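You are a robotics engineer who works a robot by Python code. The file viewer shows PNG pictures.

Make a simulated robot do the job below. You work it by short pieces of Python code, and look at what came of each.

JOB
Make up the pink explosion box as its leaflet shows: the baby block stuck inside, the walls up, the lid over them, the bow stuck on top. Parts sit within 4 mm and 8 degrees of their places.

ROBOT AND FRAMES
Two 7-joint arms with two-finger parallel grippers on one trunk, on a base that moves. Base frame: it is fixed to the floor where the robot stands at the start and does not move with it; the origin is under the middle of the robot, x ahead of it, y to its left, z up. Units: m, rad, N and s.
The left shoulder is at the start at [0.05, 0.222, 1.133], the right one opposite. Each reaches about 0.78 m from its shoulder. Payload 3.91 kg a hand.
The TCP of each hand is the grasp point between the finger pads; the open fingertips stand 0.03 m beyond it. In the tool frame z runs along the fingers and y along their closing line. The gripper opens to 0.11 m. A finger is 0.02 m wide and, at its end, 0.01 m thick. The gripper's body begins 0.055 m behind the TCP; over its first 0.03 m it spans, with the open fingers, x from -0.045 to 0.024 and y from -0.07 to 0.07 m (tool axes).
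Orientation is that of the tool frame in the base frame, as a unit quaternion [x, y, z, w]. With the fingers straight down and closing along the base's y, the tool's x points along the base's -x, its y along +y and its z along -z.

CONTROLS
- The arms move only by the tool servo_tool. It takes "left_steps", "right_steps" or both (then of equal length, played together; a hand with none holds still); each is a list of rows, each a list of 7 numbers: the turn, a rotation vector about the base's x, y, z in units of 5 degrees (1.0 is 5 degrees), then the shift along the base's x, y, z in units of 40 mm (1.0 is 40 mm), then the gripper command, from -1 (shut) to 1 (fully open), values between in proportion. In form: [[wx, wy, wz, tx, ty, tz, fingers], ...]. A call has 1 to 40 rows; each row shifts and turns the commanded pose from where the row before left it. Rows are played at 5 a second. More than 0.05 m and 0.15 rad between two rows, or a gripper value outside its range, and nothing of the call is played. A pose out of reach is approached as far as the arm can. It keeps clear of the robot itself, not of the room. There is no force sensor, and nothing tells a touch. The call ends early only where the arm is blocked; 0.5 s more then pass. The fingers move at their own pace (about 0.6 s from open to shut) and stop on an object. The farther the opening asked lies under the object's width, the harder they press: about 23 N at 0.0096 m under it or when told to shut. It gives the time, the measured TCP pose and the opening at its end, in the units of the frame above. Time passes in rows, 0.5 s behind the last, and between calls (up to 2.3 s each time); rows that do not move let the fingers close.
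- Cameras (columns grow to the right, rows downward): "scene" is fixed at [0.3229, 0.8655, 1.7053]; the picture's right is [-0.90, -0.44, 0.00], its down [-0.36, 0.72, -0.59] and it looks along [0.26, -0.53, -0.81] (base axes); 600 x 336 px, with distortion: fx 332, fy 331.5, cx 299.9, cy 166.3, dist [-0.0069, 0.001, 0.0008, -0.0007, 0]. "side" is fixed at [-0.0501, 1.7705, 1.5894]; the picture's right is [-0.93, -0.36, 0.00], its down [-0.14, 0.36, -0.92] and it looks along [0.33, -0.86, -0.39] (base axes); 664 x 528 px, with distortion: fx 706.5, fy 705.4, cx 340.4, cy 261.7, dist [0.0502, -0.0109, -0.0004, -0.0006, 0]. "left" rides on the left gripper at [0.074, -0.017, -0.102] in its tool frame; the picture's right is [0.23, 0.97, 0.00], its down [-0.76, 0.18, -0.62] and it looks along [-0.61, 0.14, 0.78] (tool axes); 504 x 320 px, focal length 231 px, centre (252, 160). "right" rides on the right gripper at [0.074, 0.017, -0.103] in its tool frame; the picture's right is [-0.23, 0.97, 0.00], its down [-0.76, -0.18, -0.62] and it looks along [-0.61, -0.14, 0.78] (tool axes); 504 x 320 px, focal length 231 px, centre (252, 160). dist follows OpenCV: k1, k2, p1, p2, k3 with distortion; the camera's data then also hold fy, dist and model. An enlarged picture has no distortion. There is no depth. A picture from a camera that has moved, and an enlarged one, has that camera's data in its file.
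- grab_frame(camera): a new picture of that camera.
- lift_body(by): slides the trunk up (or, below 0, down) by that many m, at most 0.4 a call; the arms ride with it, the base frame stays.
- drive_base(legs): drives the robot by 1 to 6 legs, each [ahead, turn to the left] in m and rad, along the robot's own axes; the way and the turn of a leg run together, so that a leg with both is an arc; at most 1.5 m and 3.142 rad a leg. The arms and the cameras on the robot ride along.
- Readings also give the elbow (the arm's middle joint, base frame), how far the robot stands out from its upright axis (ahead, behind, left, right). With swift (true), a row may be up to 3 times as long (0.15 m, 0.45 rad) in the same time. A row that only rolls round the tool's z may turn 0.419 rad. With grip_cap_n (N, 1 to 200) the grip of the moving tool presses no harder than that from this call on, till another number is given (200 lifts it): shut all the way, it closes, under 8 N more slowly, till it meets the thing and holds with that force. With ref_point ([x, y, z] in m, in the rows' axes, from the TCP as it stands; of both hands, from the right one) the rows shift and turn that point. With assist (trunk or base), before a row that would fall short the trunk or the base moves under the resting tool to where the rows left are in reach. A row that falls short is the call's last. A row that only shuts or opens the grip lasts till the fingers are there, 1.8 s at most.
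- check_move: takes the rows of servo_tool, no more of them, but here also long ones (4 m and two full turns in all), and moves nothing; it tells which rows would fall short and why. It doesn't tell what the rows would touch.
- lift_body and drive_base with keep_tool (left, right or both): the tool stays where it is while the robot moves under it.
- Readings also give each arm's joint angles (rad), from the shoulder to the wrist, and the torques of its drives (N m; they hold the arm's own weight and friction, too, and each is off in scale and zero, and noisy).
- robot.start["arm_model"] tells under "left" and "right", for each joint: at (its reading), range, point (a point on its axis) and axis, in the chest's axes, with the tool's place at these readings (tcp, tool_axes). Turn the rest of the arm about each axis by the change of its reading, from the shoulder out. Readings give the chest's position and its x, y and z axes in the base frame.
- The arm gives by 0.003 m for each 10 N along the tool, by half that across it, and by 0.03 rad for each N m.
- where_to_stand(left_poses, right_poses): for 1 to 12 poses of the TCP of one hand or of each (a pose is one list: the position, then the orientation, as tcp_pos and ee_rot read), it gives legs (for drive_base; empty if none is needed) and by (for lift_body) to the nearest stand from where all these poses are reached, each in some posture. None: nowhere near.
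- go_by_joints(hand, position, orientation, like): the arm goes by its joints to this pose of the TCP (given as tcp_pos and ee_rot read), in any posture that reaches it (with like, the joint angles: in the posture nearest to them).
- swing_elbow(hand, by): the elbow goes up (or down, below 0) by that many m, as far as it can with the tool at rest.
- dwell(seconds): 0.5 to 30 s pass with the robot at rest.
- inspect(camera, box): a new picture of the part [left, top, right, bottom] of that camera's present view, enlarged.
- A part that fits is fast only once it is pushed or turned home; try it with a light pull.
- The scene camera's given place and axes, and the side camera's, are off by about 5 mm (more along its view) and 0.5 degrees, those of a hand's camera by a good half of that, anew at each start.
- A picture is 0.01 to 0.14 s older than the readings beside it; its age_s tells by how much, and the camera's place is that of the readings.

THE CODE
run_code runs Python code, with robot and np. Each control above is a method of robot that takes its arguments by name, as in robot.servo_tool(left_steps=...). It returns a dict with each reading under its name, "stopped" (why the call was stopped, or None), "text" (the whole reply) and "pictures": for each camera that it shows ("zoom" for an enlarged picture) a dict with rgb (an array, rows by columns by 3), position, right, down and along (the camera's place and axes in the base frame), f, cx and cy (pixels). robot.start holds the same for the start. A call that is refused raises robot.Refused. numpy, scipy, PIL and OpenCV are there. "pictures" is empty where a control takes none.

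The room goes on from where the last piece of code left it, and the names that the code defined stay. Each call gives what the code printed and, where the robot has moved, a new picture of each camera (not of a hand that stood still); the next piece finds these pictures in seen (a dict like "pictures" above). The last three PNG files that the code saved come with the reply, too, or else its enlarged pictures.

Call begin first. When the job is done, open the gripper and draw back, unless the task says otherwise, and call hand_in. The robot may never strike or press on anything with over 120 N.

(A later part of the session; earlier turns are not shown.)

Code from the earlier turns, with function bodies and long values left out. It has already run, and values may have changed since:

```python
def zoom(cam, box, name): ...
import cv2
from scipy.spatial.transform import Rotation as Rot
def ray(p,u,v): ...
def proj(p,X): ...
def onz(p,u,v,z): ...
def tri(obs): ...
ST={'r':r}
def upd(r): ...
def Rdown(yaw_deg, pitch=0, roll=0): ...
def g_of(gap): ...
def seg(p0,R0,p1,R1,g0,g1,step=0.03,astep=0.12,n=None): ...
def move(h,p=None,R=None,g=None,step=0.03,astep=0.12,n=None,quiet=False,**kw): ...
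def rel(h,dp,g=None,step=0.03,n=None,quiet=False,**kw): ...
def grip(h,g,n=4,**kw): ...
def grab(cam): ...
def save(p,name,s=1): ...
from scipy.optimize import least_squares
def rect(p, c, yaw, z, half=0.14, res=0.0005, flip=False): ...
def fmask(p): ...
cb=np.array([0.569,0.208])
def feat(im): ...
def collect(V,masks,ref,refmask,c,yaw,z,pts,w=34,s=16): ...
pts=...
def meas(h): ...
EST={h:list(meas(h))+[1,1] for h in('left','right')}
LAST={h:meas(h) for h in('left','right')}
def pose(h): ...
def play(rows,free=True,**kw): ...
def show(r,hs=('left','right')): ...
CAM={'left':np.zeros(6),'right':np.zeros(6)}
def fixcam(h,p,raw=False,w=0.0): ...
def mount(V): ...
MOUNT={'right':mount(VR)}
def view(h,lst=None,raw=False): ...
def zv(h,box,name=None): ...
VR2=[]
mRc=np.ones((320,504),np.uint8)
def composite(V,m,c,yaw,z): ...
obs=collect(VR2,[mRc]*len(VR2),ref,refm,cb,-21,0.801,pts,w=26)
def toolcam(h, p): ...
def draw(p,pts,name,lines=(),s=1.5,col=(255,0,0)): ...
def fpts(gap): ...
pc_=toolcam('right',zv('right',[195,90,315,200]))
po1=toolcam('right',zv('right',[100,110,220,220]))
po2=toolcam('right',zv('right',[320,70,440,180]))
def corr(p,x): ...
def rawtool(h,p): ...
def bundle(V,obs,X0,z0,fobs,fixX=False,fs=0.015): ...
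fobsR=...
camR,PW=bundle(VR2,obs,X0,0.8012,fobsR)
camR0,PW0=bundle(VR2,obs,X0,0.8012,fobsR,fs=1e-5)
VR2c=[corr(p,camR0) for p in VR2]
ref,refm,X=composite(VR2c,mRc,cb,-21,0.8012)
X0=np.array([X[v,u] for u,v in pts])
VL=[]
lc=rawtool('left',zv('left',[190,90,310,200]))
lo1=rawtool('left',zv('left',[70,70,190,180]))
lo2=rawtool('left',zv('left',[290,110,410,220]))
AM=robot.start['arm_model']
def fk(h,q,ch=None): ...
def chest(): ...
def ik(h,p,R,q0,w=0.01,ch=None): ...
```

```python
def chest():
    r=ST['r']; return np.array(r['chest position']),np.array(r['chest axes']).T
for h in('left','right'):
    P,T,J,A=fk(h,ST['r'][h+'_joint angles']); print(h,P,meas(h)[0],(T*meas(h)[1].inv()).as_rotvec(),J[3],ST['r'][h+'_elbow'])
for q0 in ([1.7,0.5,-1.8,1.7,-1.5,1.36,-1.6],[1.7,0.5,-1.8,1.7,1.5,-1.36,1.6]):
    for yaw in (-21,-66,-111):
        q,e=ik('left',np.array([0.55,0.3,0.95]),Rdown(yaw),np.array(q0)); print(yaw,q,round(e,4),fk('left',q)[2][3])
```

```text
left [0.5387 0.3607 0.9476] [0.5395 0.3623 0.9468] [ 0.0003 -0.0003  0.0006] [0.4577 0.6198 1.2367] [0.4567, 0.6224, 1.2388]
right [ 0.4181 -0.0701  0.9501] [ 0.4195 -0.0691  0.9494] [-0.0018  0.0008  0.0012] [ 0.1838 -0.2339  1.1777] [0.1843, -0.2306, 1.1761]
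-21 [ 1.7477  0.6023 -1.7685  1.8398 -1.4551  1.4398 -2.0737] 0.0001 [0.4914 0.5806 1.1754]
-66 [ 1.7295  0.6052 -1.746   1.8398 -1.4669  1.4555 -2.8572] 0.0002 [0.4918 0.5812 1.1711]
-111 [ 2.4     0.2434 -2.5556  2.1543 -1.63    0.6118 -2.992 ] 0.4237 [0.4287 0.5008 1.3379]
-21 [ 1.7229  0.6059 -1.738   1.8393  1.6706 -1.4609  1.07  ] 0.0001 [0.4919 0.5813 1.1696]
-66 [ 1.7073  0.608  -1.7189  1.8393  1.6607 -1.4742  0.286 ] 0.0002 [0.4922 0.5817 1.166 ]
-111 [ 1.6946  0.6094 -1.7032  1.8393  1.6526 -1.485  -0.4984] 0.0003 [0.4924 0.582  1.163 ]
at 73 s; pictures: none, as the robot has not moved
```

```python
class Short(Exception): pass
_play0=play
def play(rows,free=True,**kw):
    before={h:EST[h] for h in rows}
    r=_play0(rows,free=free,**kw)
    if any(EST[h] is not before[h] for h in rows): raise Short('fell short or stopped')
    return r
def gbj(h,p,R,like):
    r=upd(robot.go_by_joints(hand=h,position=[float(x) for x in p],orientation=[float(x) for x in R.as_quat()],like=[float(x) for x in like]))
    pm,Rm=meas(h); print('gbj err',pm-np.array(p),(Rm*R.inv()).as_rotvec(),r['stopped'])
    EST[h]=[pm,Rm,1,1]; LAST[h]=(pm,Rm); show(r,(h,)); return r
move('left',[0.52,0.52,1.15],Rdown(-21))
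q,e=ik('left',np.array([0.52,0.50,1.15]),Rdown(-21),np.array([1.7,0.5,-1.8,1.7,1.5,-1.36,1.0])); print(q,e)
r=gbj('left',[0.52,0.50,1.15],Rdown(-21),q)
```

```text
left [0.5208 0.5203 1.1493] d(mm) [ 1.5  0.7 -1.5] dr(mrad) [-3. -2.  0.] gap 0.1097 q [-0.48  2.    0.99  1.9   2.09 -1.84  0.55] tq [8.41, 5.98, 5.15, -1.76, 0.04, -0.13, 0.01]
[ 2.1857  1.145  -1.5764  1.9056  2.0208 -1.9971  0.7115] 6.542786793769483e-05
gbj err [ 0.001  -0.0002  0.0005] [ 0.0023  0.0016 -0.0016] None
left [0.521  0.4998 1.1505] d(mm) [0. 0. 0.] dr(mrad) [0. 0. 0.] gap 0.1097 q [ 2.18  1.15 -1.58  1.91  2.02 -1.99  0.71] tq [8.47, -4.32, 5.49, -1.74, 0.23, -0.16, -0.02]
at 81 s; pictures: scene, left, side
```

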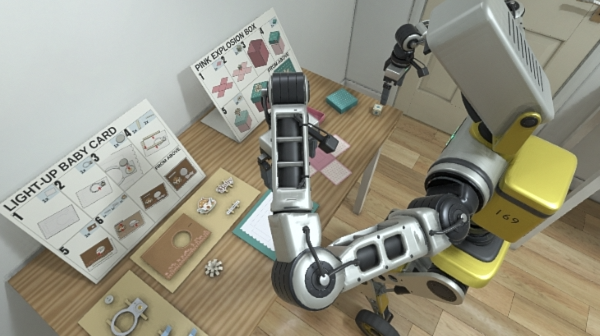

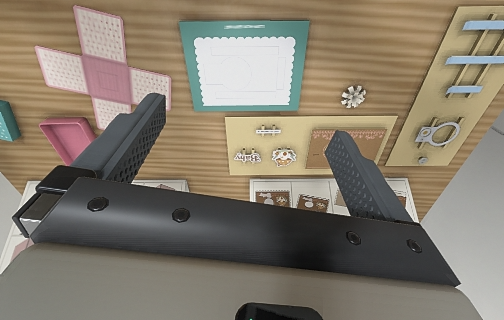

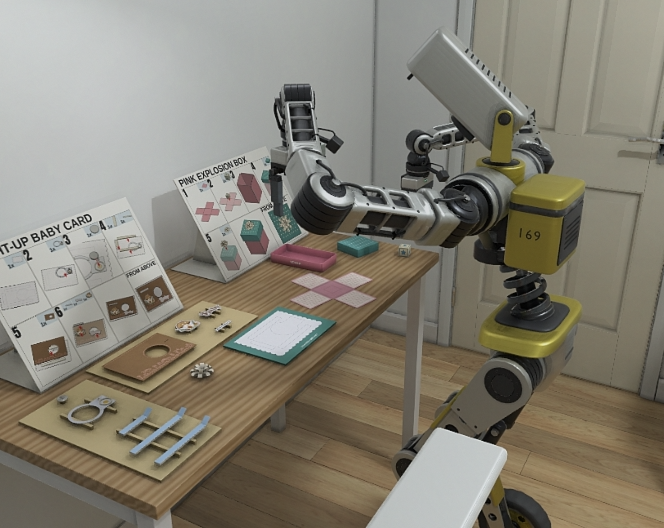

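```python
grip('left',-1)
for d,a in (([0,-0.03,-0.03],-15),([0,-0.03,-0.03],-25),([0,-0.03,-0.03],-18),([0,-0.03,-0.03],-27)): move('left',pose('left')[0]+d,Rdown(a),quiet=True)
move('left',[0.53,0.32,0.98],Rdown(-21))
VL=[]
for p_,R_ in [([0.52,0.24,0.92],Rdown(-21)),([0.53,0.19,0.90],Rdown(15)),([0.55,0.24,0.93],Rdown(-45)),([0.50,0.22,0.98],Rdown(-21,-12)),([0.55,0.26,0.93],Rdown(-70)),([0.58,0.27,0.90],Rdown(-105)),([0.54,0.24,0.87],Rdown(-21,15)),([0.53,0.23,0.86],Rdown(-21,-5)),([0.54,0.23,0.9],Rdown(-21,0,15)),([0.54,0.24,0.9],Rdown(-21,0,-20))]:
    move('left',p_,R_); view('left',VL,raw=True)
move('left',[0.54,0.45,1.0],Rdown(-21))
polyLc=np.array([[0,320],[0,230],[25,190],[75,170],[222,185],[235,108],[268,108],[280,130],[295,198],[430,215],[465,280],[504,320]])
mLc=np.ones((320,504),np.uint8); cv2.fillPoly(mLc,[polyLc],0); mLc[:3]=0; mLc[:,:3]=0; mLc[:,-3:]=0
fobsL=[(lc,0,405/1.5,103/1.5),(lo1,-0.055,533/1.5,112/1.5),(lo2,0.055,320/1.5,88/1.5)]
obs=collect(VL,[mLc]*len(VL),ref,refm,cb,-21,0.8012,pts,w=26,s=24); print(len(obs))
camL,PWL=bundle(VL,obs,X0,0.8012,fobsL,fs=1e-5)
print(PWL-X0[:,:2])
```

```text
left gap 0.0
left [0.5297 0.3197 0.9796] d(mm) [-1.5 -1.2 -1.9] dr(mrad) [-2.  0.  4.] gap 0.0 q [ 1.83  0.68 -1.76  1.96  1.75 -1.47  1.11] tq [11.74, -0.59, 6.38, -0.42, 0.06, 0.04, -0.01]
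left [0.5201 0.2401 0.9198] d(mm) [ 0.4  0.7 -1.1] dr(mrad) [-2.  0.  2.] gap 0.0 q [ 1.72  0.4  -1.81  1.8   1.66 -1.36  1.23] tq [13.38, 0.48, 6.44, 0.11, 0.04, 0.05, -0.02]
left [0.53   0.1901 0.9   ] d(mm) [0.4 0.4 0.1] dr(mrad) [-3. -2.  4.] gap 0.0 q [ 1.68  0.23 -1.83  1.6   1.67 -1.33  1.83] tq [13.17, 0.67, 6.3, -0.49, 0.06, 0.02, -0.11]
left [0.5501 0.24   0.9301] d(mm) [1.1 0.  1. ] dr(mrad) [-5. -2. -0.] gap 0.0 q [ 1.69  0.4  -1.76  1.69  1.66 -1.41  0.7 ] tq [13.16, -0.08, 6.41, -0.13, 0.07, -0.02, -0.03]
left [0.5    0.2198 0.9802] d(mm) [-0.1 -1.3  1.5] dr(mrad) [-3. -4.  1.] gap 0.0 q [ 1.76  0.3  -1.7   1.64  1.94 -1.57  1.16] tq [12.94, 0.39, 6.1, -0.74, 0.3, -0.1, -0.1]
left [0.5501 0.2602 0.9298] d(mm) [ 0.7  1.3 -1.8] dr(mrad) [-2. -0.  2.] gap 0.0 q [ 1.66  0.48 -1.74  1.74  1.63 -1.43  0.26] tq [13.62, -0.22, 6.25, 0.15, 0.11, -0.08, 0.0]
left [0.5803 0.2699 0.8997] d(mm) [ 2.4 -0.5 -2. ] dr(mrad) [-2.  5. -6.] gap 0.0 q [ 1.61  0.47 -1.76  1.62  1.61 -1.4  -0.48] tq [13.79, -0.59, 6.31, 0.18, 0.08, -0.04, -0.02]
left [0.54   0.2398 0.8699] d(mm) [ 0.3 -1.1 -1.1] dr(mrad) [-0.  1. -1.] gap 0.0 q [ 1.52  0.45 -1.79  1.9   1.19 -1.3   1.37] tq [12.26, 0.25, 5.98, 1.12, -0.21, 0.07, -0.07]
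left [0.5301 0.2298 0.8597] d(mm) [ 0.4 -1.5 -2.3] dr(mrad) [-1.  2.  2.] gap 0.0 q [ 1.47  0.34 -1.72  1.61  1.55 -1.43  1.13] tq [13.26, -0.24, 6.42, 1.08, 0.15, 0.01, 0.02]
left [0.5399 0.2298 0.8999] d(mm) [-0.4 -1.1 -0.7] dr(mrad) [-4. -0.  7.] gap 0.0 q [ 1.6   0.21 -1.78  1.59  1.51 -1.61  1.24] tq [14.09, -0.42, 6.25, 0.47, 0.11, -0.4, -0.02]
left [0.5401 0.24   0.8999] d(mm) [ 0.6 -0.1 -0.9] dr(mrad) [-1. -3.  1.] gap 0.0 q [ 1.42  0.6  -1.57  1.76  1.62 -1.21  0.98] tq [12.8, 0.4, 6.55, 1.0, 0.26, 0.31, -0.09]
left [0.5401 0.4501 1.    ] d(mm) [ 1.   0.4 -0.1] dr(mrad) [-2. -1.  0.] gap 0.0 q [ 1.66  1.11 -1.51  2.07  1.67 -1.67  0.82] tq [10.21, -1.19, 5.65, -0.18, 0.05, -0.15, 0.01]
42
cam [-0.0005 -0.0047  0.0006 -0.0043 -0.0016  0.0067 -0.    ] ft [0.0002 0.0004] 
sd [0.0004 0.0005 0.0008 0.0015 0.0024 0.0025 0.    ] rms px 0.0642953497172788 finger [-1.2468  0.551  -0.0234 -0.9078  0.5167  0.6842] cost 28.21252226887492
[[-0.0003  0.0005 -0.0001  0.0009  0.001   0.0008]
 [-0.0004  0.0011  0.0001  0.0006 -0.      0.0026]
 [ 0.0003  0.0003  0.0006 -0.0004 -0.0012 -0.0002]
 [-0.0003 -0.0004  0.0011 -0.0007  0.0002 -0.0013]
 [-0.0004  0.0004 -0.001   0.0009 -0.0002  0.0002]
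 [ 0.0006 -0.0005 -0.0008 -0.0004  0.0003 -0.0022]
 [-0.     -0.0008 -0.0002  0.0012  0.0004 -0.001 ]
 [ 0.0002 -0.0005 -0.0005  0.     -0.001  -0.0005]
 [-0.0002 -0.0012 -0.0005 -0.0034  0.0009  0.002 ]
 [ 0.0004  0.0012  0.0005  0.0011 -0.0011  0.0003]]
[[-0.0018  0.0002]
 [-0.0018  0.001 ]
 [ 0.      0.    ]
 [ 0.      0.    ]
 [-0.0009  0.0004]
 [-0.0011  0.001 ]
 [-0.0012  0.0001]
 [ 0.      0.    ]
 [-0.0019  0.0016]
 [-0.0008  0.0014]
 [ 0.      0.    ]
 [ 0.      0.    ]
 [ 0.      0.    ]]
at 106 s; pictures: scene, left, side
```

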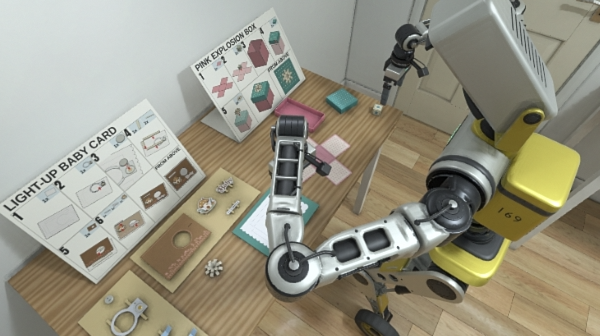

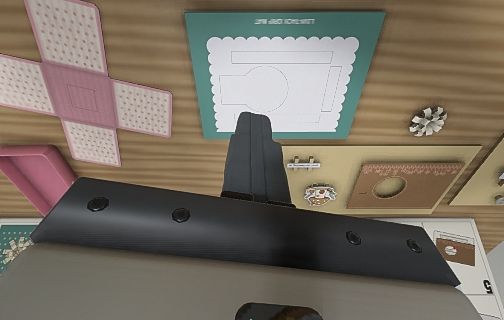

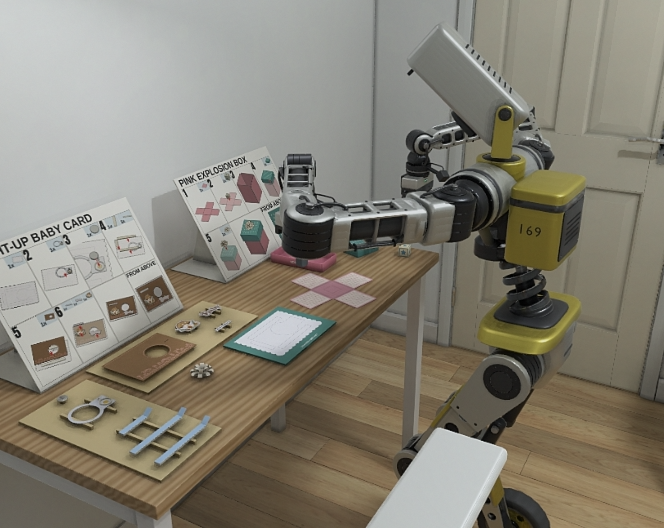

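```python
CAM['left']=camL
VLc=[corr(p,camL) for p in VL]
def Rz2(yaw): c,s=np.cos(np.radians(yaw)),np.sin(np.radians(yaw)); return np.array([[c,-s],[s,c]])
def grid(im,half,res,step=0.01):
    im=im.copy(); n=im.shape[0]
    for k_ in range(-int(half/step),int(half/step)+1):
        x=int(round((k_*step+half)/res-0.5)); 
        if 0<=x<n:
            a=0.5 if k_%4==0 else 0.15
            col=np.array([255,0,0]) if k_==0 else np.array([0,0,255])
            im[x]=im[x]*(1-a)+col*a; im[:,x]=im[:,x]*(1-a)+col*a
    return im
cb=np.array([0.5635,0.2112]); yb=-22
refR,_,_=composite(VR2c,mRc,cb,yb,0.8012); refL,_,_=composite(VLc,mLc,cb,yb,0.8012)
save(grid(cv2.resize(refR,None,fx=2,fy=2,interpolation=cv2.INTER_CUBIC),0.14,0.00025),'a.png')
move('right',[0.425,-0.075,0.90],Rdown(0))
pbk=zv('right',[190,50,330,160],'b.png')
move('right',[0.56,-0.07,0.92],Rdown(-25))
pld=zv('right',[160,30,360,180],'c.png')
```

```text
right [ 0.4252 -0.0751  0.9001] d(mm) [ 1.1 -1.   0.8] dr(mrad) [ 0.  2. -2.] gap 0.1099 q [ 1.86  1.13 -2.06  2.04 -1.56  1.31 -2.48] tq [10.69, -1.15, 6.34, -0.17, -0.18, -0.04, 0.11]
right [ 0.5598 -0.0701  0.9202] d(mm) [-1.4 -0.4  1.3] dr(mrad) [-0.  7. -3.] gap 0.1099 q [ 1.79  0.73 -1.98  1.47 -1.38  1.34 -2.24] tq [15.36, -0.29, 6.51, -1.38, -0.15, -0.14, 0.14]
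at 108 s; pictures: scene, right, side, a.png, b.png, c.png
```

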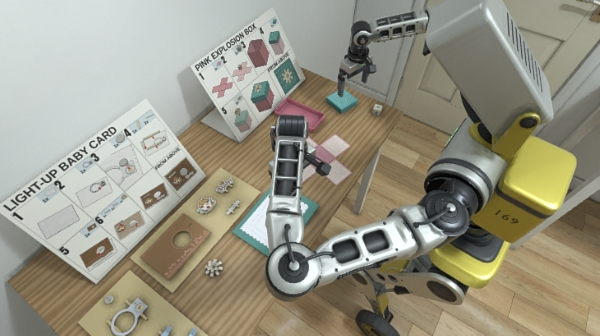

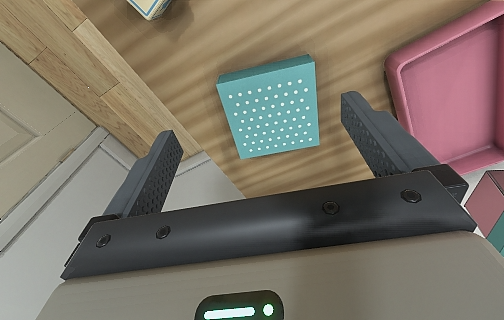

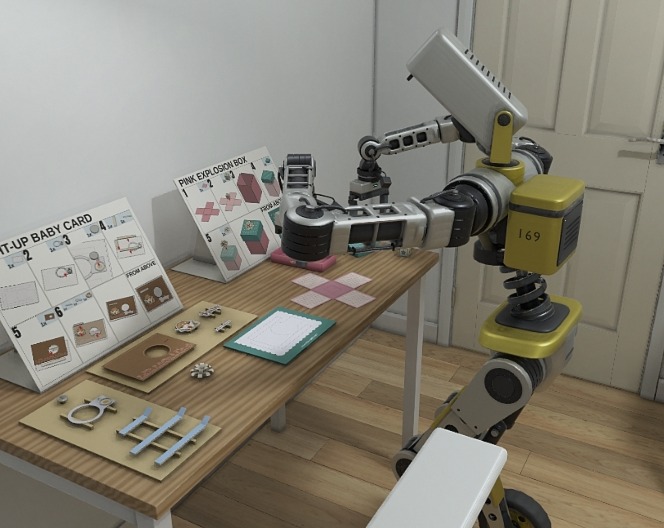

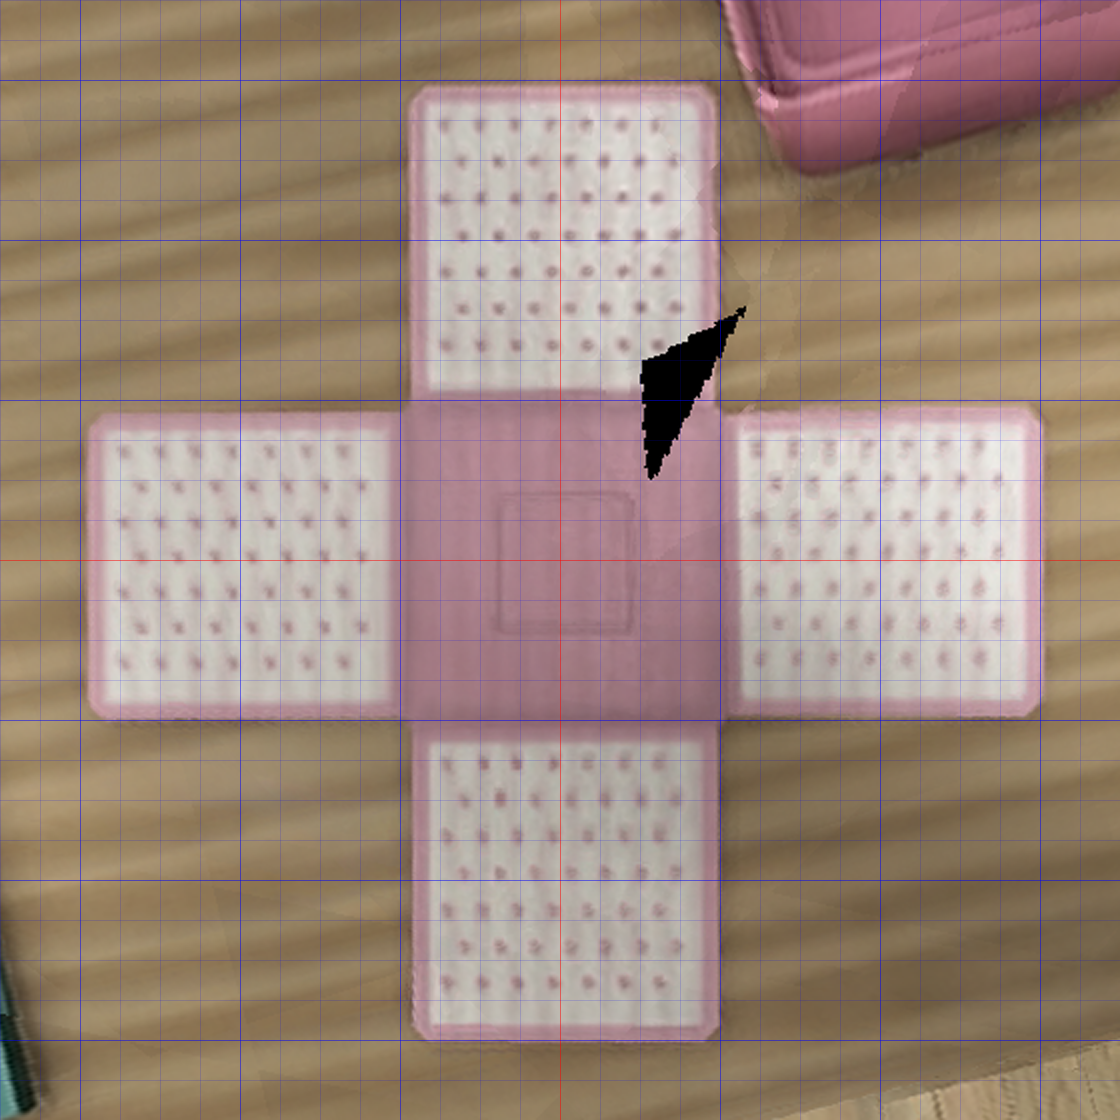

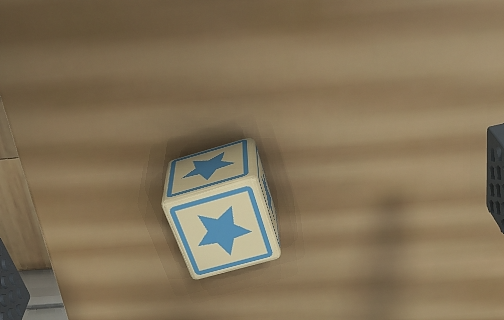

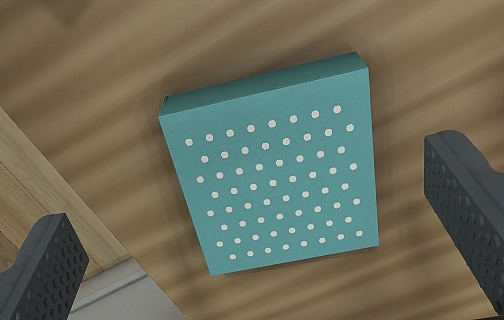

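```python
cb=cb+Rz2(yb)@np.array([-0.001,-0.0014]); yb=-21.55; print(cb)
def boxpts(c,yaw,a,b,z): 
    return np.array([[*(np.array(c[:2])+Rz2(yaw)@np.array([sx*a/2,sy*b/2])),z] for sx,sy in((-1,-1),(-1,1),(1,1),(1,-1))])
def fitbox(p,top,bot,x0,cube=False,z0=0.8):
    def f(x):
        H=x[3] if cube else x[4]
        T=boxpts(x[:2],x[2],x[3],x[3],z0+H);B=boxpts(x[:2],x[2],x[3],x[3],z0)
        return np.r_[(proj(p,T)-np.array(top)).ravel(),(proj(p,B[:len(bot)])-np.array(bot)).ravel()]
    s=least_squares(f,x0,x_scale=[.001,.001,1,.001,.001]); print(s.x,np.round(s.fun,1)); return s.x
blk=fitbox(pbk,[(161,203),(260,177),(282,257),(195,280)],[(167,160),(252,137)],[0.45,-0.08,0,0.03,0.03])
lid=fitbox(pld,[(159,116),(368,68),(379,246),(210,275)],[(166,96),(356,51)],[0.6,-0.07,-20,0.085,0.03])
```

```text
[0.562  0.2103]
[ 0.4516 -0.0851  3.9018  0.0293  0.0282] [ 0.8 -0.2 -2.8 -0.8  0.2  0.8 -1.2  0.3  1.2  1.   2.1 -1. ]
[  0.593   -0.0738 -25.405    0.0854   0.0254] [-0.3  0.4  0.9  0.5 -0.7 -0.9  0.6  0.1 -0.6 -0.3  0.1  0.1]
at 108 s; pictures: none, as the robot has not moved
```

```python
move('right',[0.4516,-0.0851,0.91],Rdown(3.9),g=g_of(0.06))
move('right',[0.4516,-0.0851,0.86],Rdown(3.9),step=0.015)
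p=zv('right',[170,20,350,170])
T=boxpts(blk[:2],blk[2],0.03,0.03,0.83);B=boxpts(blk[:2],blk[2],0.03,0.03,0.8)
draw(p,list(T)+list(B),'a.png')
```

```text
right [ 0.4516 -0.0849  0.9104] d(mm) [-0.2  1.1  2.6] dr(mrad) [-2. -7.  2.] gap 0.06 q [ 1.87  1.08 -2.04  1.94 -1.52  1.32 -2.61] tq [10.58, -2.61, 6.98, -0.93, 0.07, 0.04, 0.09]
right [ 0.4515 -0.0851  0.86  ] d(mm) [-0.5  0.3  0. ] dr(mrad) [ 2. -3. -4.] gap 0.06 q [ 1.75  1.05 -2.07  1.91 -1.61  1.21 -2.58] tq [11.25, -0.87, 6.5, -0.26, -0.09, -0.06, 0.11]
at 111 s; pictures: scene, right, side, a.png
```

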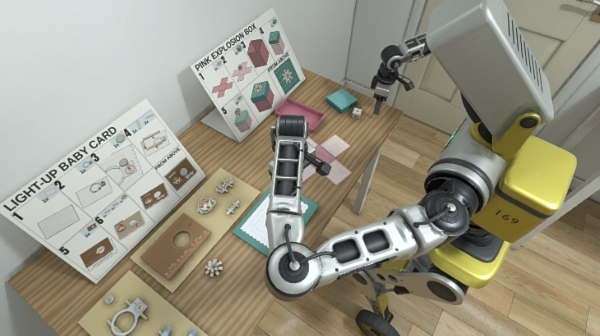

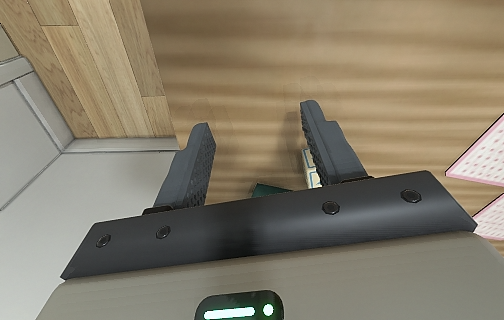

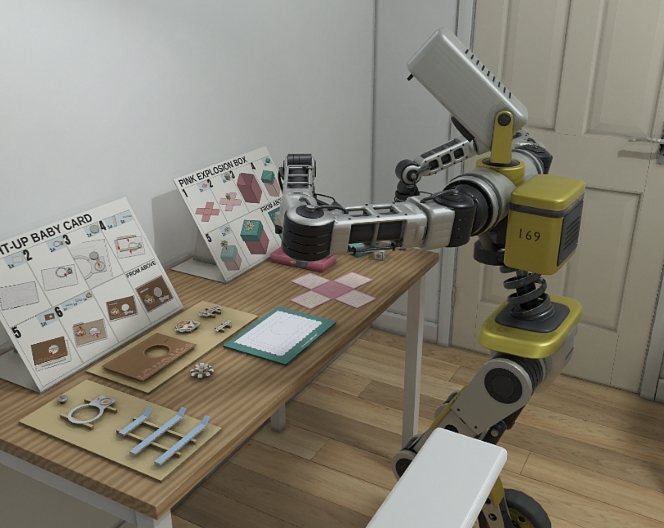

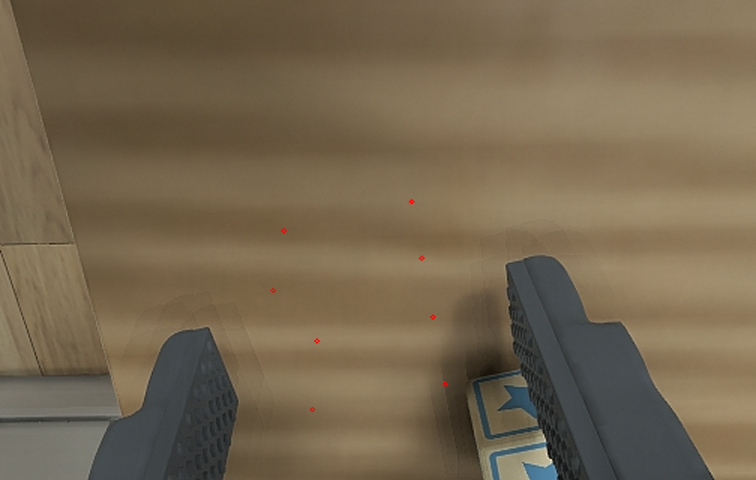

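```python
rel('right',[0,0,0.05])
move('right',[0.48,-0.04,0.91],Rdown(0),g=1)
pbk=zv('right',[180,40,340,160],'a.png')
zoom('scene',[310,75,410,135],'b.png')
```

```text
right [ 0.4515 -0.0851  0.91  ] d(mm) [-0.6 -0.4 -0.3] dr(mrad) [ 0. -8.  0.] gap 0.06 q [ 1.84  1.08 -2.03  1.94 -1.53  1.32 -2.6 ] tq [10.54, -2.65, 6.21, -1.04, 0.0, -0.17, 0.04]
right [ 0.48   -0.0397  0.9098] d(mm) [ 0.1  2.2 -1.1] dr(mrad) [-5.  2.  2.] gap 0.1097 q [ 1.8   0.9  -1.99  1.88 -1.51  1.31 -2.42] tq [12.1, -0.46, 6.99, -0.59, -0.05, -0.16, 0.0]
at 113 s; pictures: scene, right, side, a.png, b.png
```

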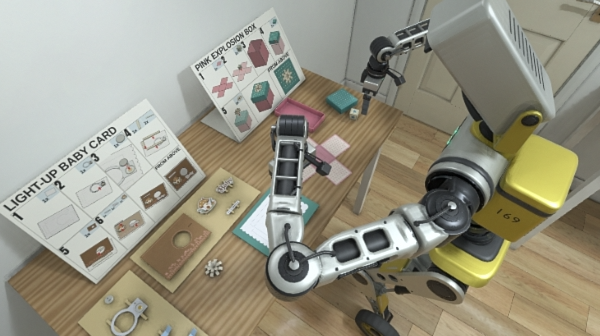

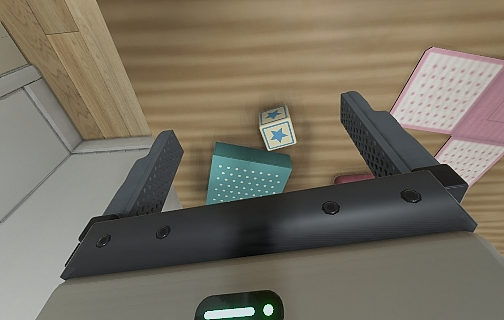

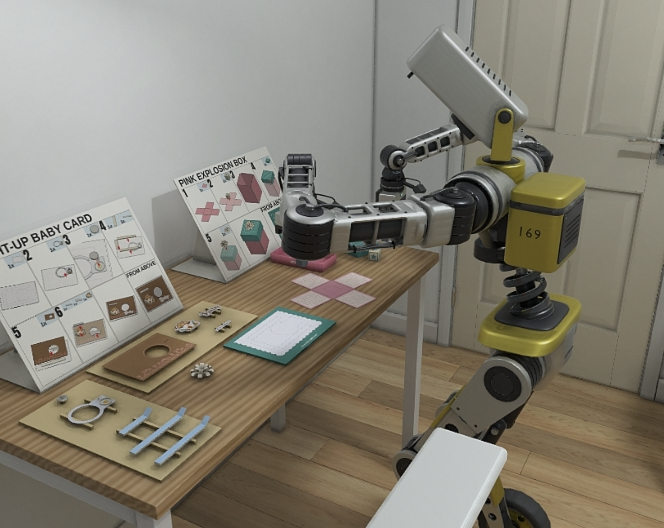

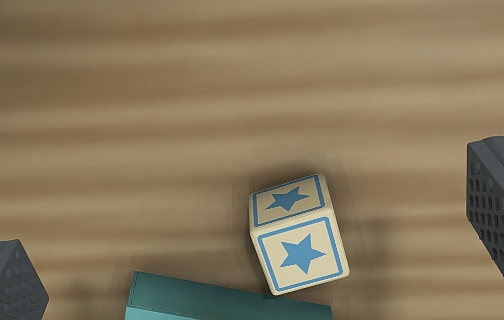

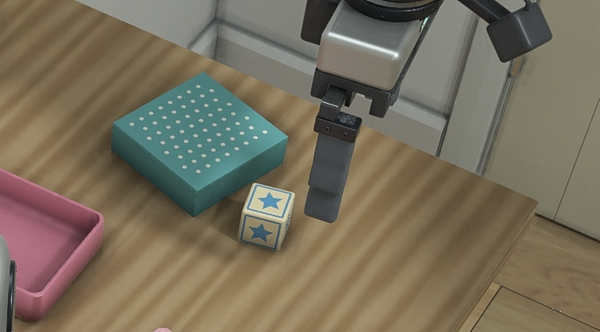

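```python
blk=fitbox(pbk,[(250,231),(333,207),(350,275),(274,297)],[(249,193),(325,172)],[0.5,-0.04,0,0.03,0.03])
move('right',[blk[0],blk[1],0.90],Rdown(blk[2]),g=g_of(0.06))
move('right',[blk[0],blk[1],0.868],Rdown(blk[2]),step=0.015)
p=zv('right',[170,20,350,170])
T=boxpts(blk[:2],blk[2],0.03,0.03,0.83);B=boxpts(blk[:2],blk[2],0.03,0.03,0.8)
draw(p,list(T)+list(B),'a.png')
```

```text
[ 0.5248 -0.0262  5.0589  0.0295  0.0278] [ 0.5 -0.   0.7  0.3  0.8  0.6 -0.6 -1.2 -0.5  0.8 -1.1 -0.5]
right [ 0.5249 -0.026   0.9   ] d(mm) [1.1 1.4 0.2] dr(mrad) [-2.  5. -0.] gap 0.0597 q [ 1.76  0.75 -1.99  1.68 -1.46  1.28 -2.56] tq [13.92, -0.08, 6.76, -1.27, -0.13, -0.12, 0.11]
right [ 0.5248 -0.0261  0.8679] d(mm) [ 0.7  0.7 -0.8] dr(mrad) [-2.  4. -2.] gap 0.0597 q [ 1.7   0.74 -2.    1.66 -1.5   1.22 -2.56] tq [13.81, 0.57, 6.54, -1.0, -0.11, -0.15, 0.11]
at 115 s; pictures: scene, right, side, a.png
```

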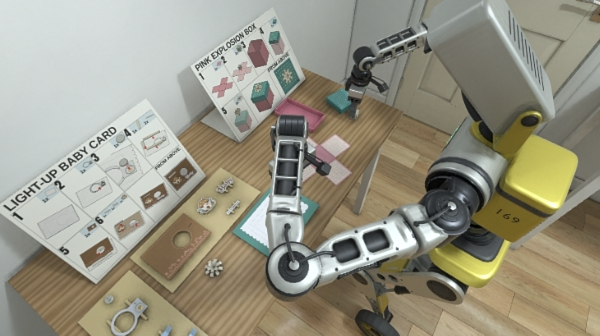

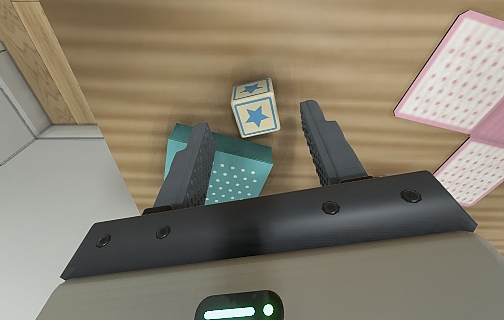

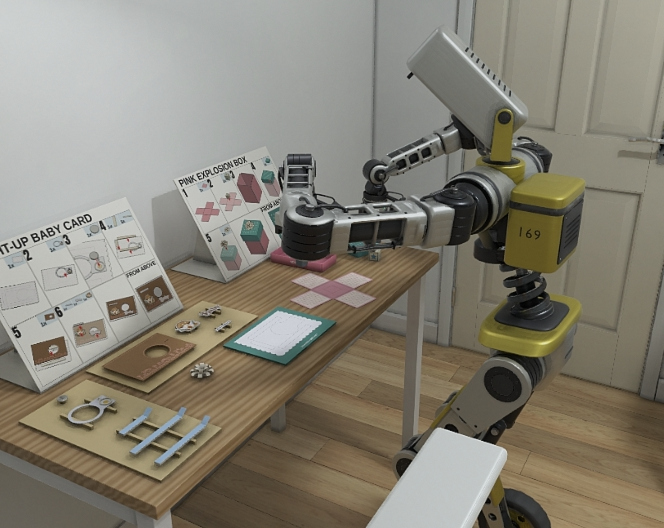

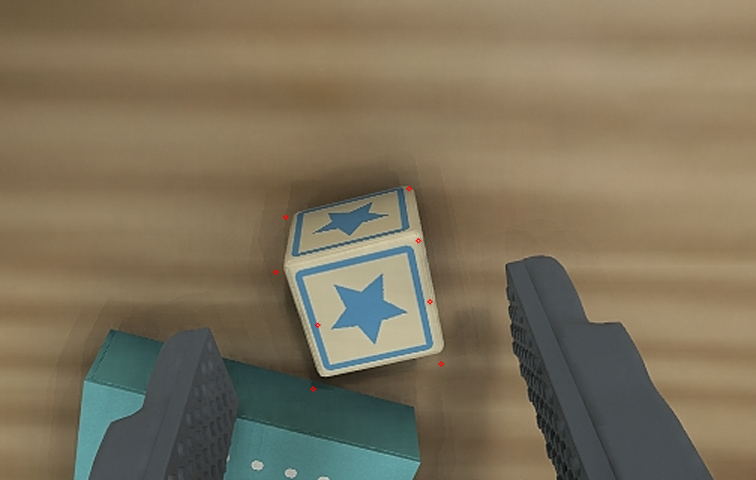

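```python
blk=fitbox(p,[(284/1.5,264/1.5),(424/1.5,232/1.5),(445/1.5,352/1.5),(320/1.5,379/1.5)],[(293/1.5,212/1.5),(413/1.5,184/1.5)],[0.5,-0.04,0,0.03,0.03],cube=True)
move('right',[blk[0],blk[1],0.86],Rdown(blk[2]),g=g_of(0.05),step=0.01)
move('right',[blk[0],blk[1],0.840],Rdown(blk[2]),step=0.01)
grip('right',-1,n=5)
rel('right',[0,0,0.06],step=0.015)
pin=zv('right',[200,50,310,150],'a.png')
```

```text
[ 0.5231 -0.0247  5.3421  0.0291  0.03  ] [ 0.3  0.  -0.8  0.4  0.1  0.8  0.4 -0.4 -0.  -0.3  0.1 -0.7]
right [ 0.5232 -0.0247  0.8601] d(mm) [ 0.4 -0.1  1.1] dr(mrad) [-2.  4. -7.] gap 0.0498 q [ 1.68  0.73 -2.01  1.66 -1.52  1.2  -2.55] tq [13.92, 0.67, 6.4, -0.58, -0.12, -0.16, 0.06]
right [ 0.5232 -0.0248  0.84  ] d(mm) [ 0.2 -0.8 -0.2] dr(mrad) [-2.  4. -7.] gap 0.0498 q [ 1.64  0.72 -2.02  1.63 -1.54  1.17 -2.55] tq [13.83, -0.68, 6.59, -0.76, 0.03, -0.13, 0.02]
right gap 0.029
right [ 0.5231 -0.0248  0.8999] d(mm) [-0.2 -0.6 -0.5] dr(mrad) [-2.  2.  1.] gap 0.029 q [ 1.74  0.76 -1.96  1.69 -1.48  1.29 -2.56] tq [14.02, -0.83, 6.87, -0.96, -0.03, -0.03, 0.07]
at 119 s; pictures: scene, right, side, a.png
```

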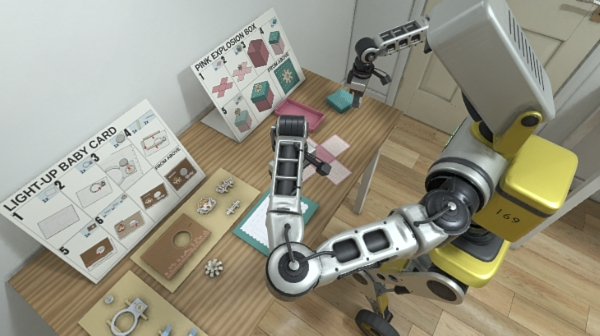

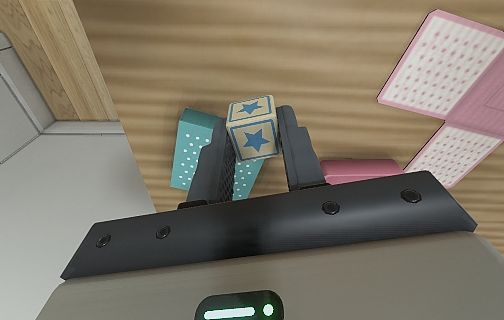

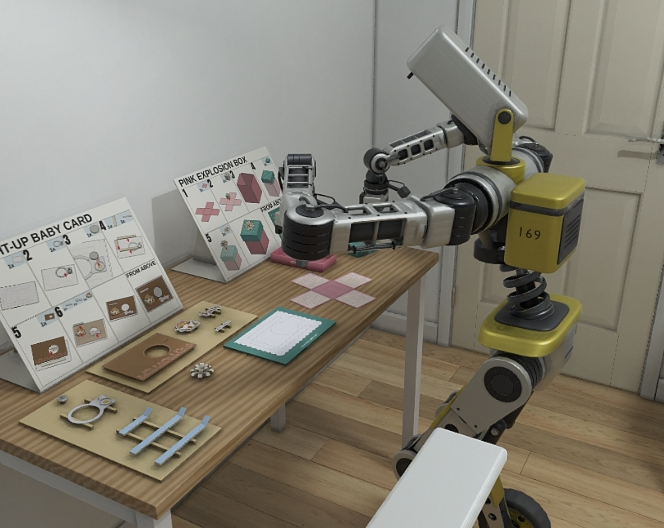

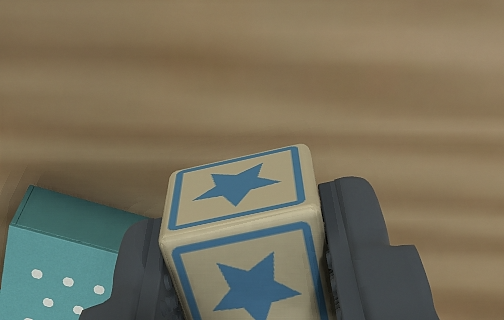

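```python
move('left',[0.53,0.42,0.98],Rdown(-100,40),g=1)
move('right',[0.52,0.10,0.95],Rdown(-10,0,60))
pL=view('left'); u,v=proj(pL,pose('right')[0]+pose('right')[1].apply([0,0,0.03])); print(u,v)
zv('left',[u-45,max(0,v-30),u+45,v+30],'a.png')
```

```text
left [0.53   0.4201 0.98  ] d(mm) [-0.3  0.5  0. ] dr(mrad) [ 1.  1. -1.] gap 0.1099 q [ 1.36  1.36 -1.37  2.03  2.09 -1.15 -0.98] tq [8.58, 0.97, 6.28, 0.29, 0.56, 0.22, 0.01]
right [0.52   0.1001 0.9499] d(mm) [ 0.2  0.6 -0.9] dr(mrad) [ 6.  3. -7.] gap 0.029 q [ 1.33  0.94 -1.57  1.76 -0.74  0.81 -2.84] tq [12.93, 2.5, 7.69, 0.62, 0.58, -0.42, 0.11]
252.8783506318142 167.7209045094141
at 125 s; pictures: scene, right, left, side, a.png
```

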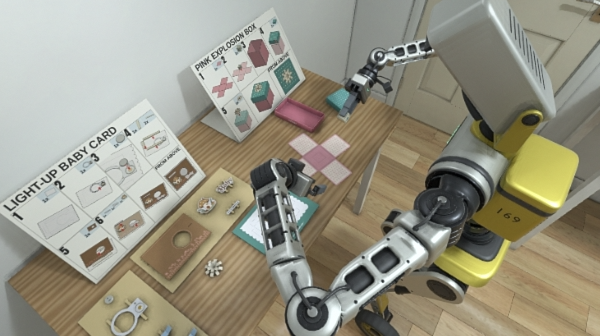

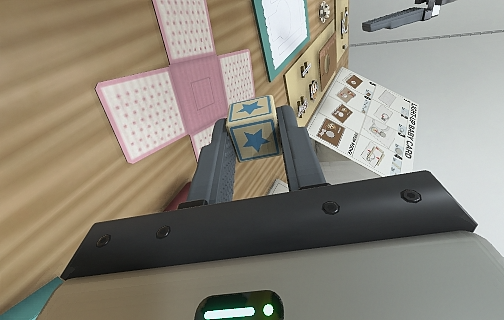

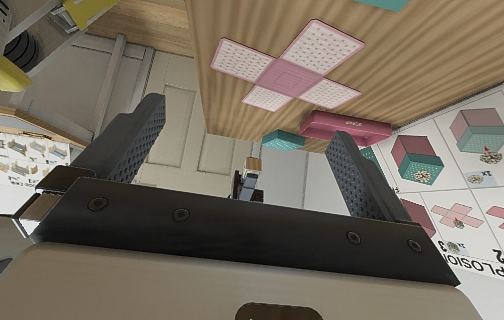

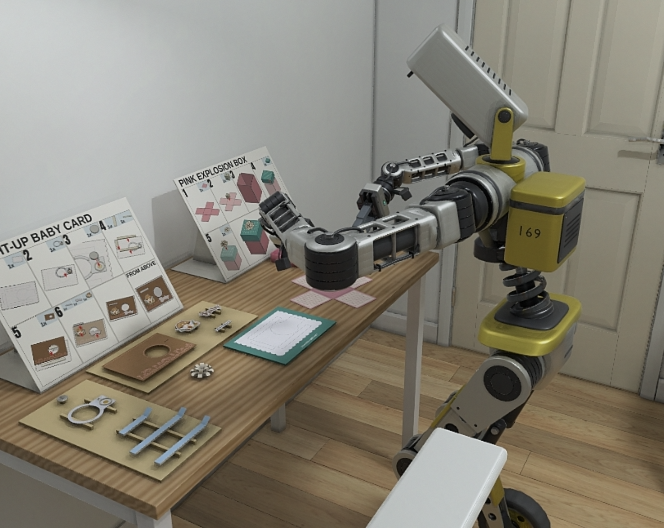

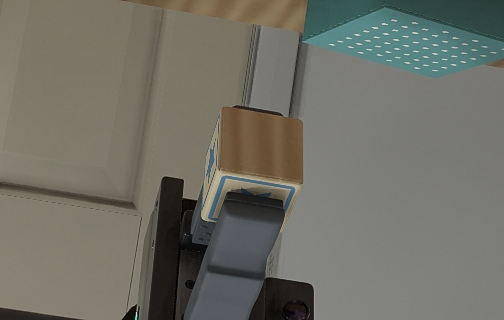

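```python
move('right',[cb[0],cb[1],0.90],Rdown(yb))
move('right',[cb[0],cb[1],0.848],Rdown(yb),step=0.015)
move('left',[0.60,0.36,0.89],Rdown(yb-90,25),g=1)
def boxlines(c,yaw,a,z0,z1):
    T=boxpts(c,yaw,a,a,z1);B=boxpts(c,yaw,a,a,z0)
    return [(T[i],T[(i+1)%4]) for i in range(4)]+[(B[i],B[(i+1)%4]) for i in range(4)]+[(T[i],B[i]) for i in range(4)]
def zat(h,X,w=60,hh=None):
    p=view(h) if h in('left','right') else grab(h)
    u,v=proj(p,X); H,W=p['rgb'].shape[:2]; hh=hh or w*H/W
    u=np.clip(u,w,W-w); v=np.clip(v,hh,H-hh)
    return zv(h,[u-w,v-hh,u+w,v+hh])
p=zat('right',[*cb,0.81],70)
draw(p,list(boxpts(cb,yb,0.034,0.034,0.801))+list(boxpts(cb,yb,0.08,0.08,0.801)),'a.png',boxlines(cb,yb,0.029,0.808,0.837))
p=zat('left',[*cb,0.81],50)
draw(p,list(boxpts(cb,yb,0.034,0.034,0.801))+list(boxpts(cb,yb,0.08,0.08,0.801)),'b.png',boxlines(cb,yb,0.029,0.808,0.837))
```

```text
right [0.5621 0.2103 0.8998] d(mm) [ 0.  -0.1 -1.3] dr(mrad) [-0.  0. -4.] gap 0.029 q [ 1.8   0.05 -2.04  1.39 -1.24  1.18 -1.76] tq [15.14, 2.16, 6.01, -1.89, -0.15, -0.17, 0.11]
right [0.5623 0.2102 0.8479] d(mm) [ 1.5 -0.6 -0.6] dr(mrad) [ 3. -1. -2.] gap 0.029 q [ 1.7   0.02 -2.09  1.35 -1.3   1.1  -1.76] tq [15.39, 1.84, 5.81, -1.89, -0.1, -0.18, 0.08]
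left [0.5998 0.3597 0.89  ] d(mm) [-1.6 -2.   0.4] dr(mrad) [ 2. -1. -1.] gap 0.1099 q [ 1.33  0.89 -1.47  1.65  1.78 -1.26 -1.04] tq [12.43, 1.33, 6.55, 1.62, 0.39, 0.26, 0.01]
at 129 s; pictures: scene, right, left, side, a.png, b.png
```

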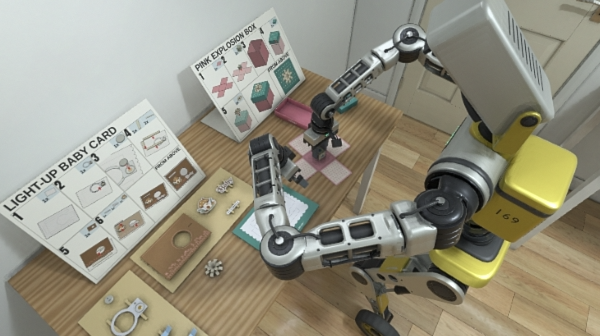

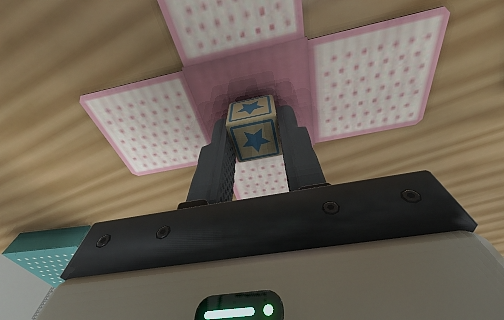

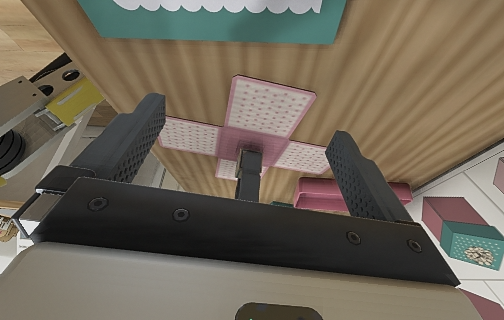

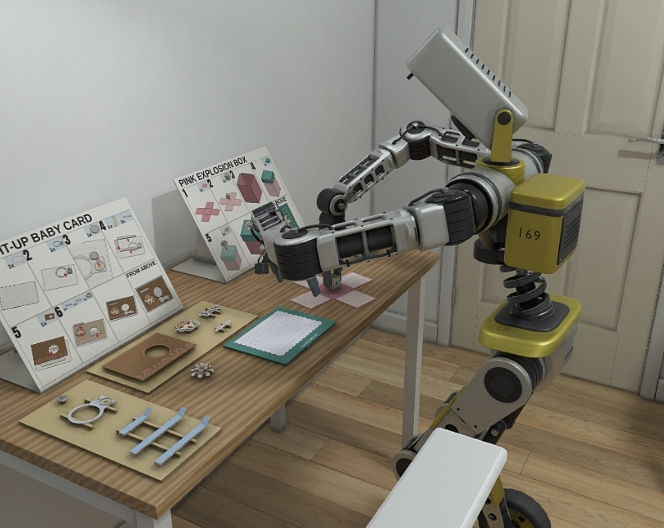

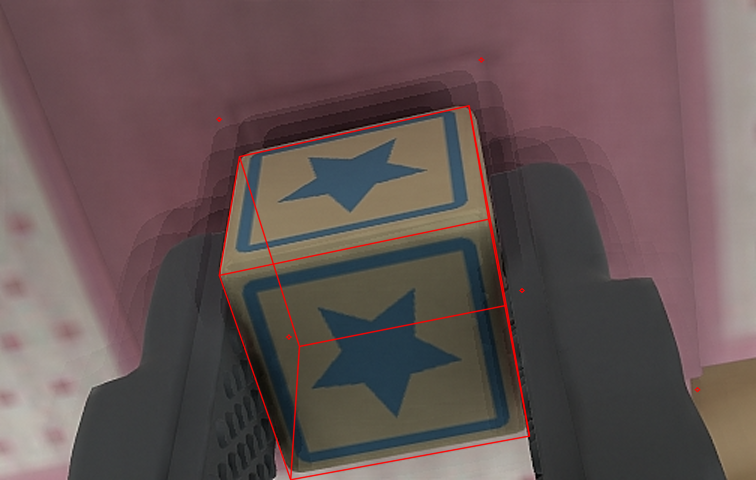

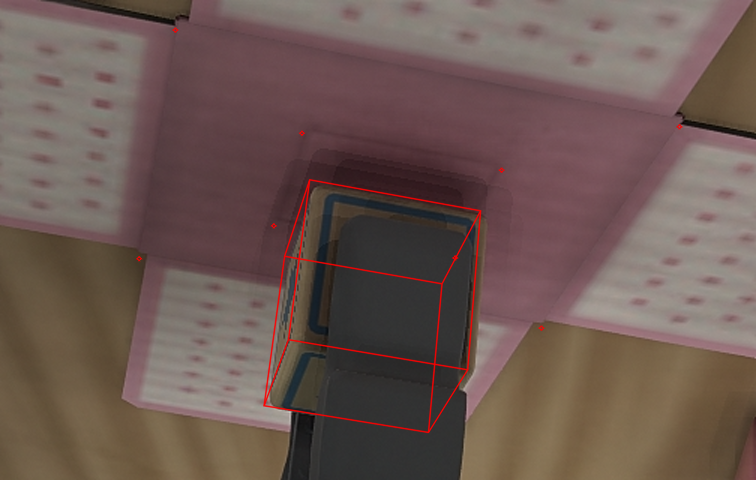

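```python
def b2w(bx,by,z=0.0,c=None,yaw=None):
    c=cb if c is None else c; yaw=yb if yaw is None else yaw
    return np.array([*(np.array(c[:2])+Rz2(yaw)@np.array([bx,by])),z])
def force(h,t0,t1=None):
    r=ST['r']; t1=np.array(r[h+'_joint torques']) if t1 is None else t1
    P,T,J,A=fk(h,r[h+'_joint angles'])
    Jv=np.array([np.cross(A[i],P-J[i]) for i in range(7)])
    W=np.array([1,1,1,1,3,3,0.1])
    return -np.linalg.lstsq(Jv*W[:,None],(t1-t0)*W,rcond=None)[0]
def tq(h): return np.array(ST['r'][h+'_joint torques'])
move('right',b2w(-0.0005,0.0007,0.844),Rdown(yb),step=0.004)
t0=tq('right')
for i in range(8):
    r=rel('right',[0,0,-0.0012],quiet=True,free=False); F=force('right',t0)
    print(pose('right')[0],meas('right')[0],F)
    if F[2]>14: break
robot.dwell(seconds=2.5)
p=zat('left',[*cb,0.81],60); save(p,'a.png',1.5)
```

```text
right [0.5619 0.2111 0.8442] d(mm) [ 0.2 -0.1  1.7] dr(mrad) [ 4. -1. -2.] gap 0.029 q [ 1.7   0.02 -2.09  1.34 -1.31  1.1  -1.76] tq [15.32, 0.66, 5.66, -2.03, -0.1, -0.13, 0.07]
[0.5619 0.2111 0.843 ] [0.5637 0.2106 0.8444] [-0.06    0.7007  0.4577]
[0.5619 0.2111 0.8418] [0.5637 0.2107 0.8422] [ 0.4307  0.1315 -0.3105]
[0.5619 0.2111 0.8406] [0.563  0.2116 0.8402] [-0.0195  0.8362  0.8365]
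[0.5619 0.2111 0.8394] [0.563  0.2115 0.8397] [0.3493 0.1065 1.5551]
[0.5619 0.2111 0.8382] [0.5619 0.2105 0.8401] [-0.7509 -0.4419  6.1471]
[0.5619 0.2111 0.837 ] [0.5619 0.2105 0.8401] [-1.3935 -0.7371  8.5799]
[0.5619 0.2111 0.8358] [0.5619 0.2105 0.8401] [-2.2511 -1.0611 10.9879]
[0.5619 0.2111 0.8346] [0.5619 0.2105 0.8401] [-3.2563  0.3236 13.24  ]
at 136 s; pictures: scene, right, side, a.png
```

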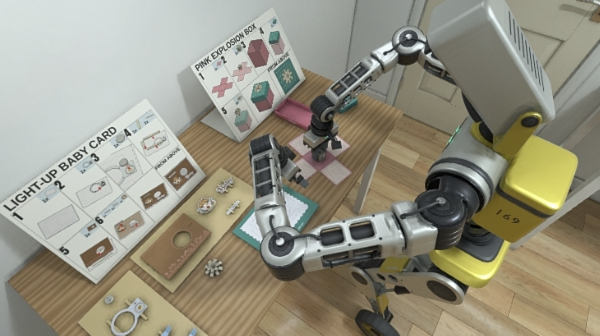

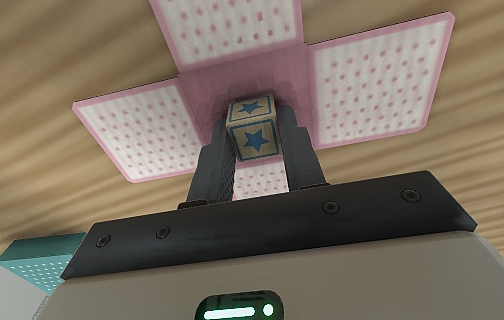

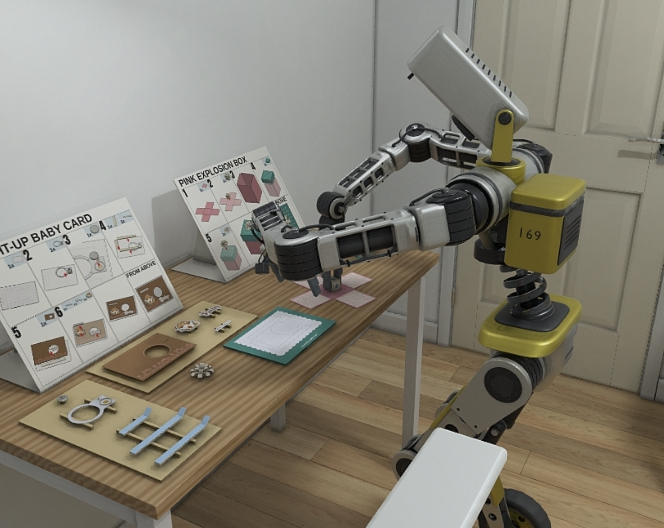

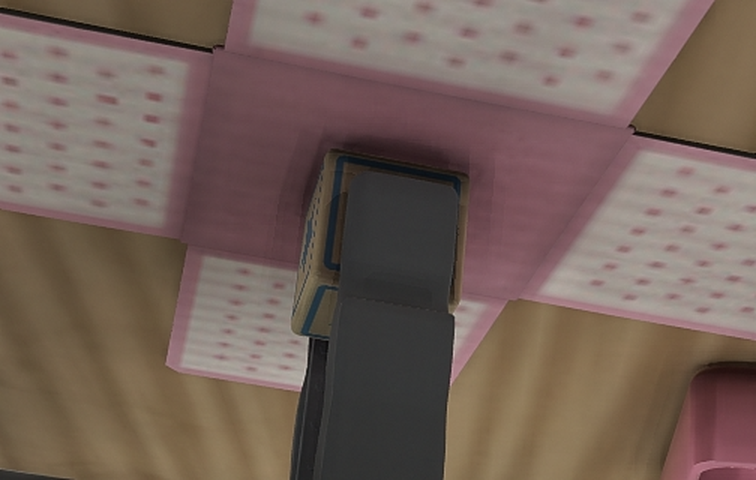

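```python
rel('right',[0,0,0.0065],free=False,step=0.003)
rel('right',[0,0,0.02],step=0.004)
p=zat('left',[*cb,0.82],130); save(p,'a.png',1.5)
zoom('scene',[275,120,365,195],'b.png')
```

```text
right [0.5619 0.2111 0.8411] d(mm) [ 0.  -1.   1.7] dr(mrad) [ 4. -1. -2.] gap 0.029 q [ 1.69  0.02 -2.1   1.34 -1.31  1.09 -1.76] tq [15.83, 1.85, 6.18, -1.49, 0.09, -0.02, 0.01]
right [0.562  0.2113 0.8614] d(mm) [0.7 1.2 1.7] dr(mrad) [ 4. -1. -2.] gap 0.029 q [ 1.72  0.03 -2.07  1.35 -1.29  1.13 -1.76] tq [15.35, 0.59, 6.01, -1.94, 0.09, 0.02, 0.08]
at 138 s; pictures: scene, right, side, a.png, b.png
```

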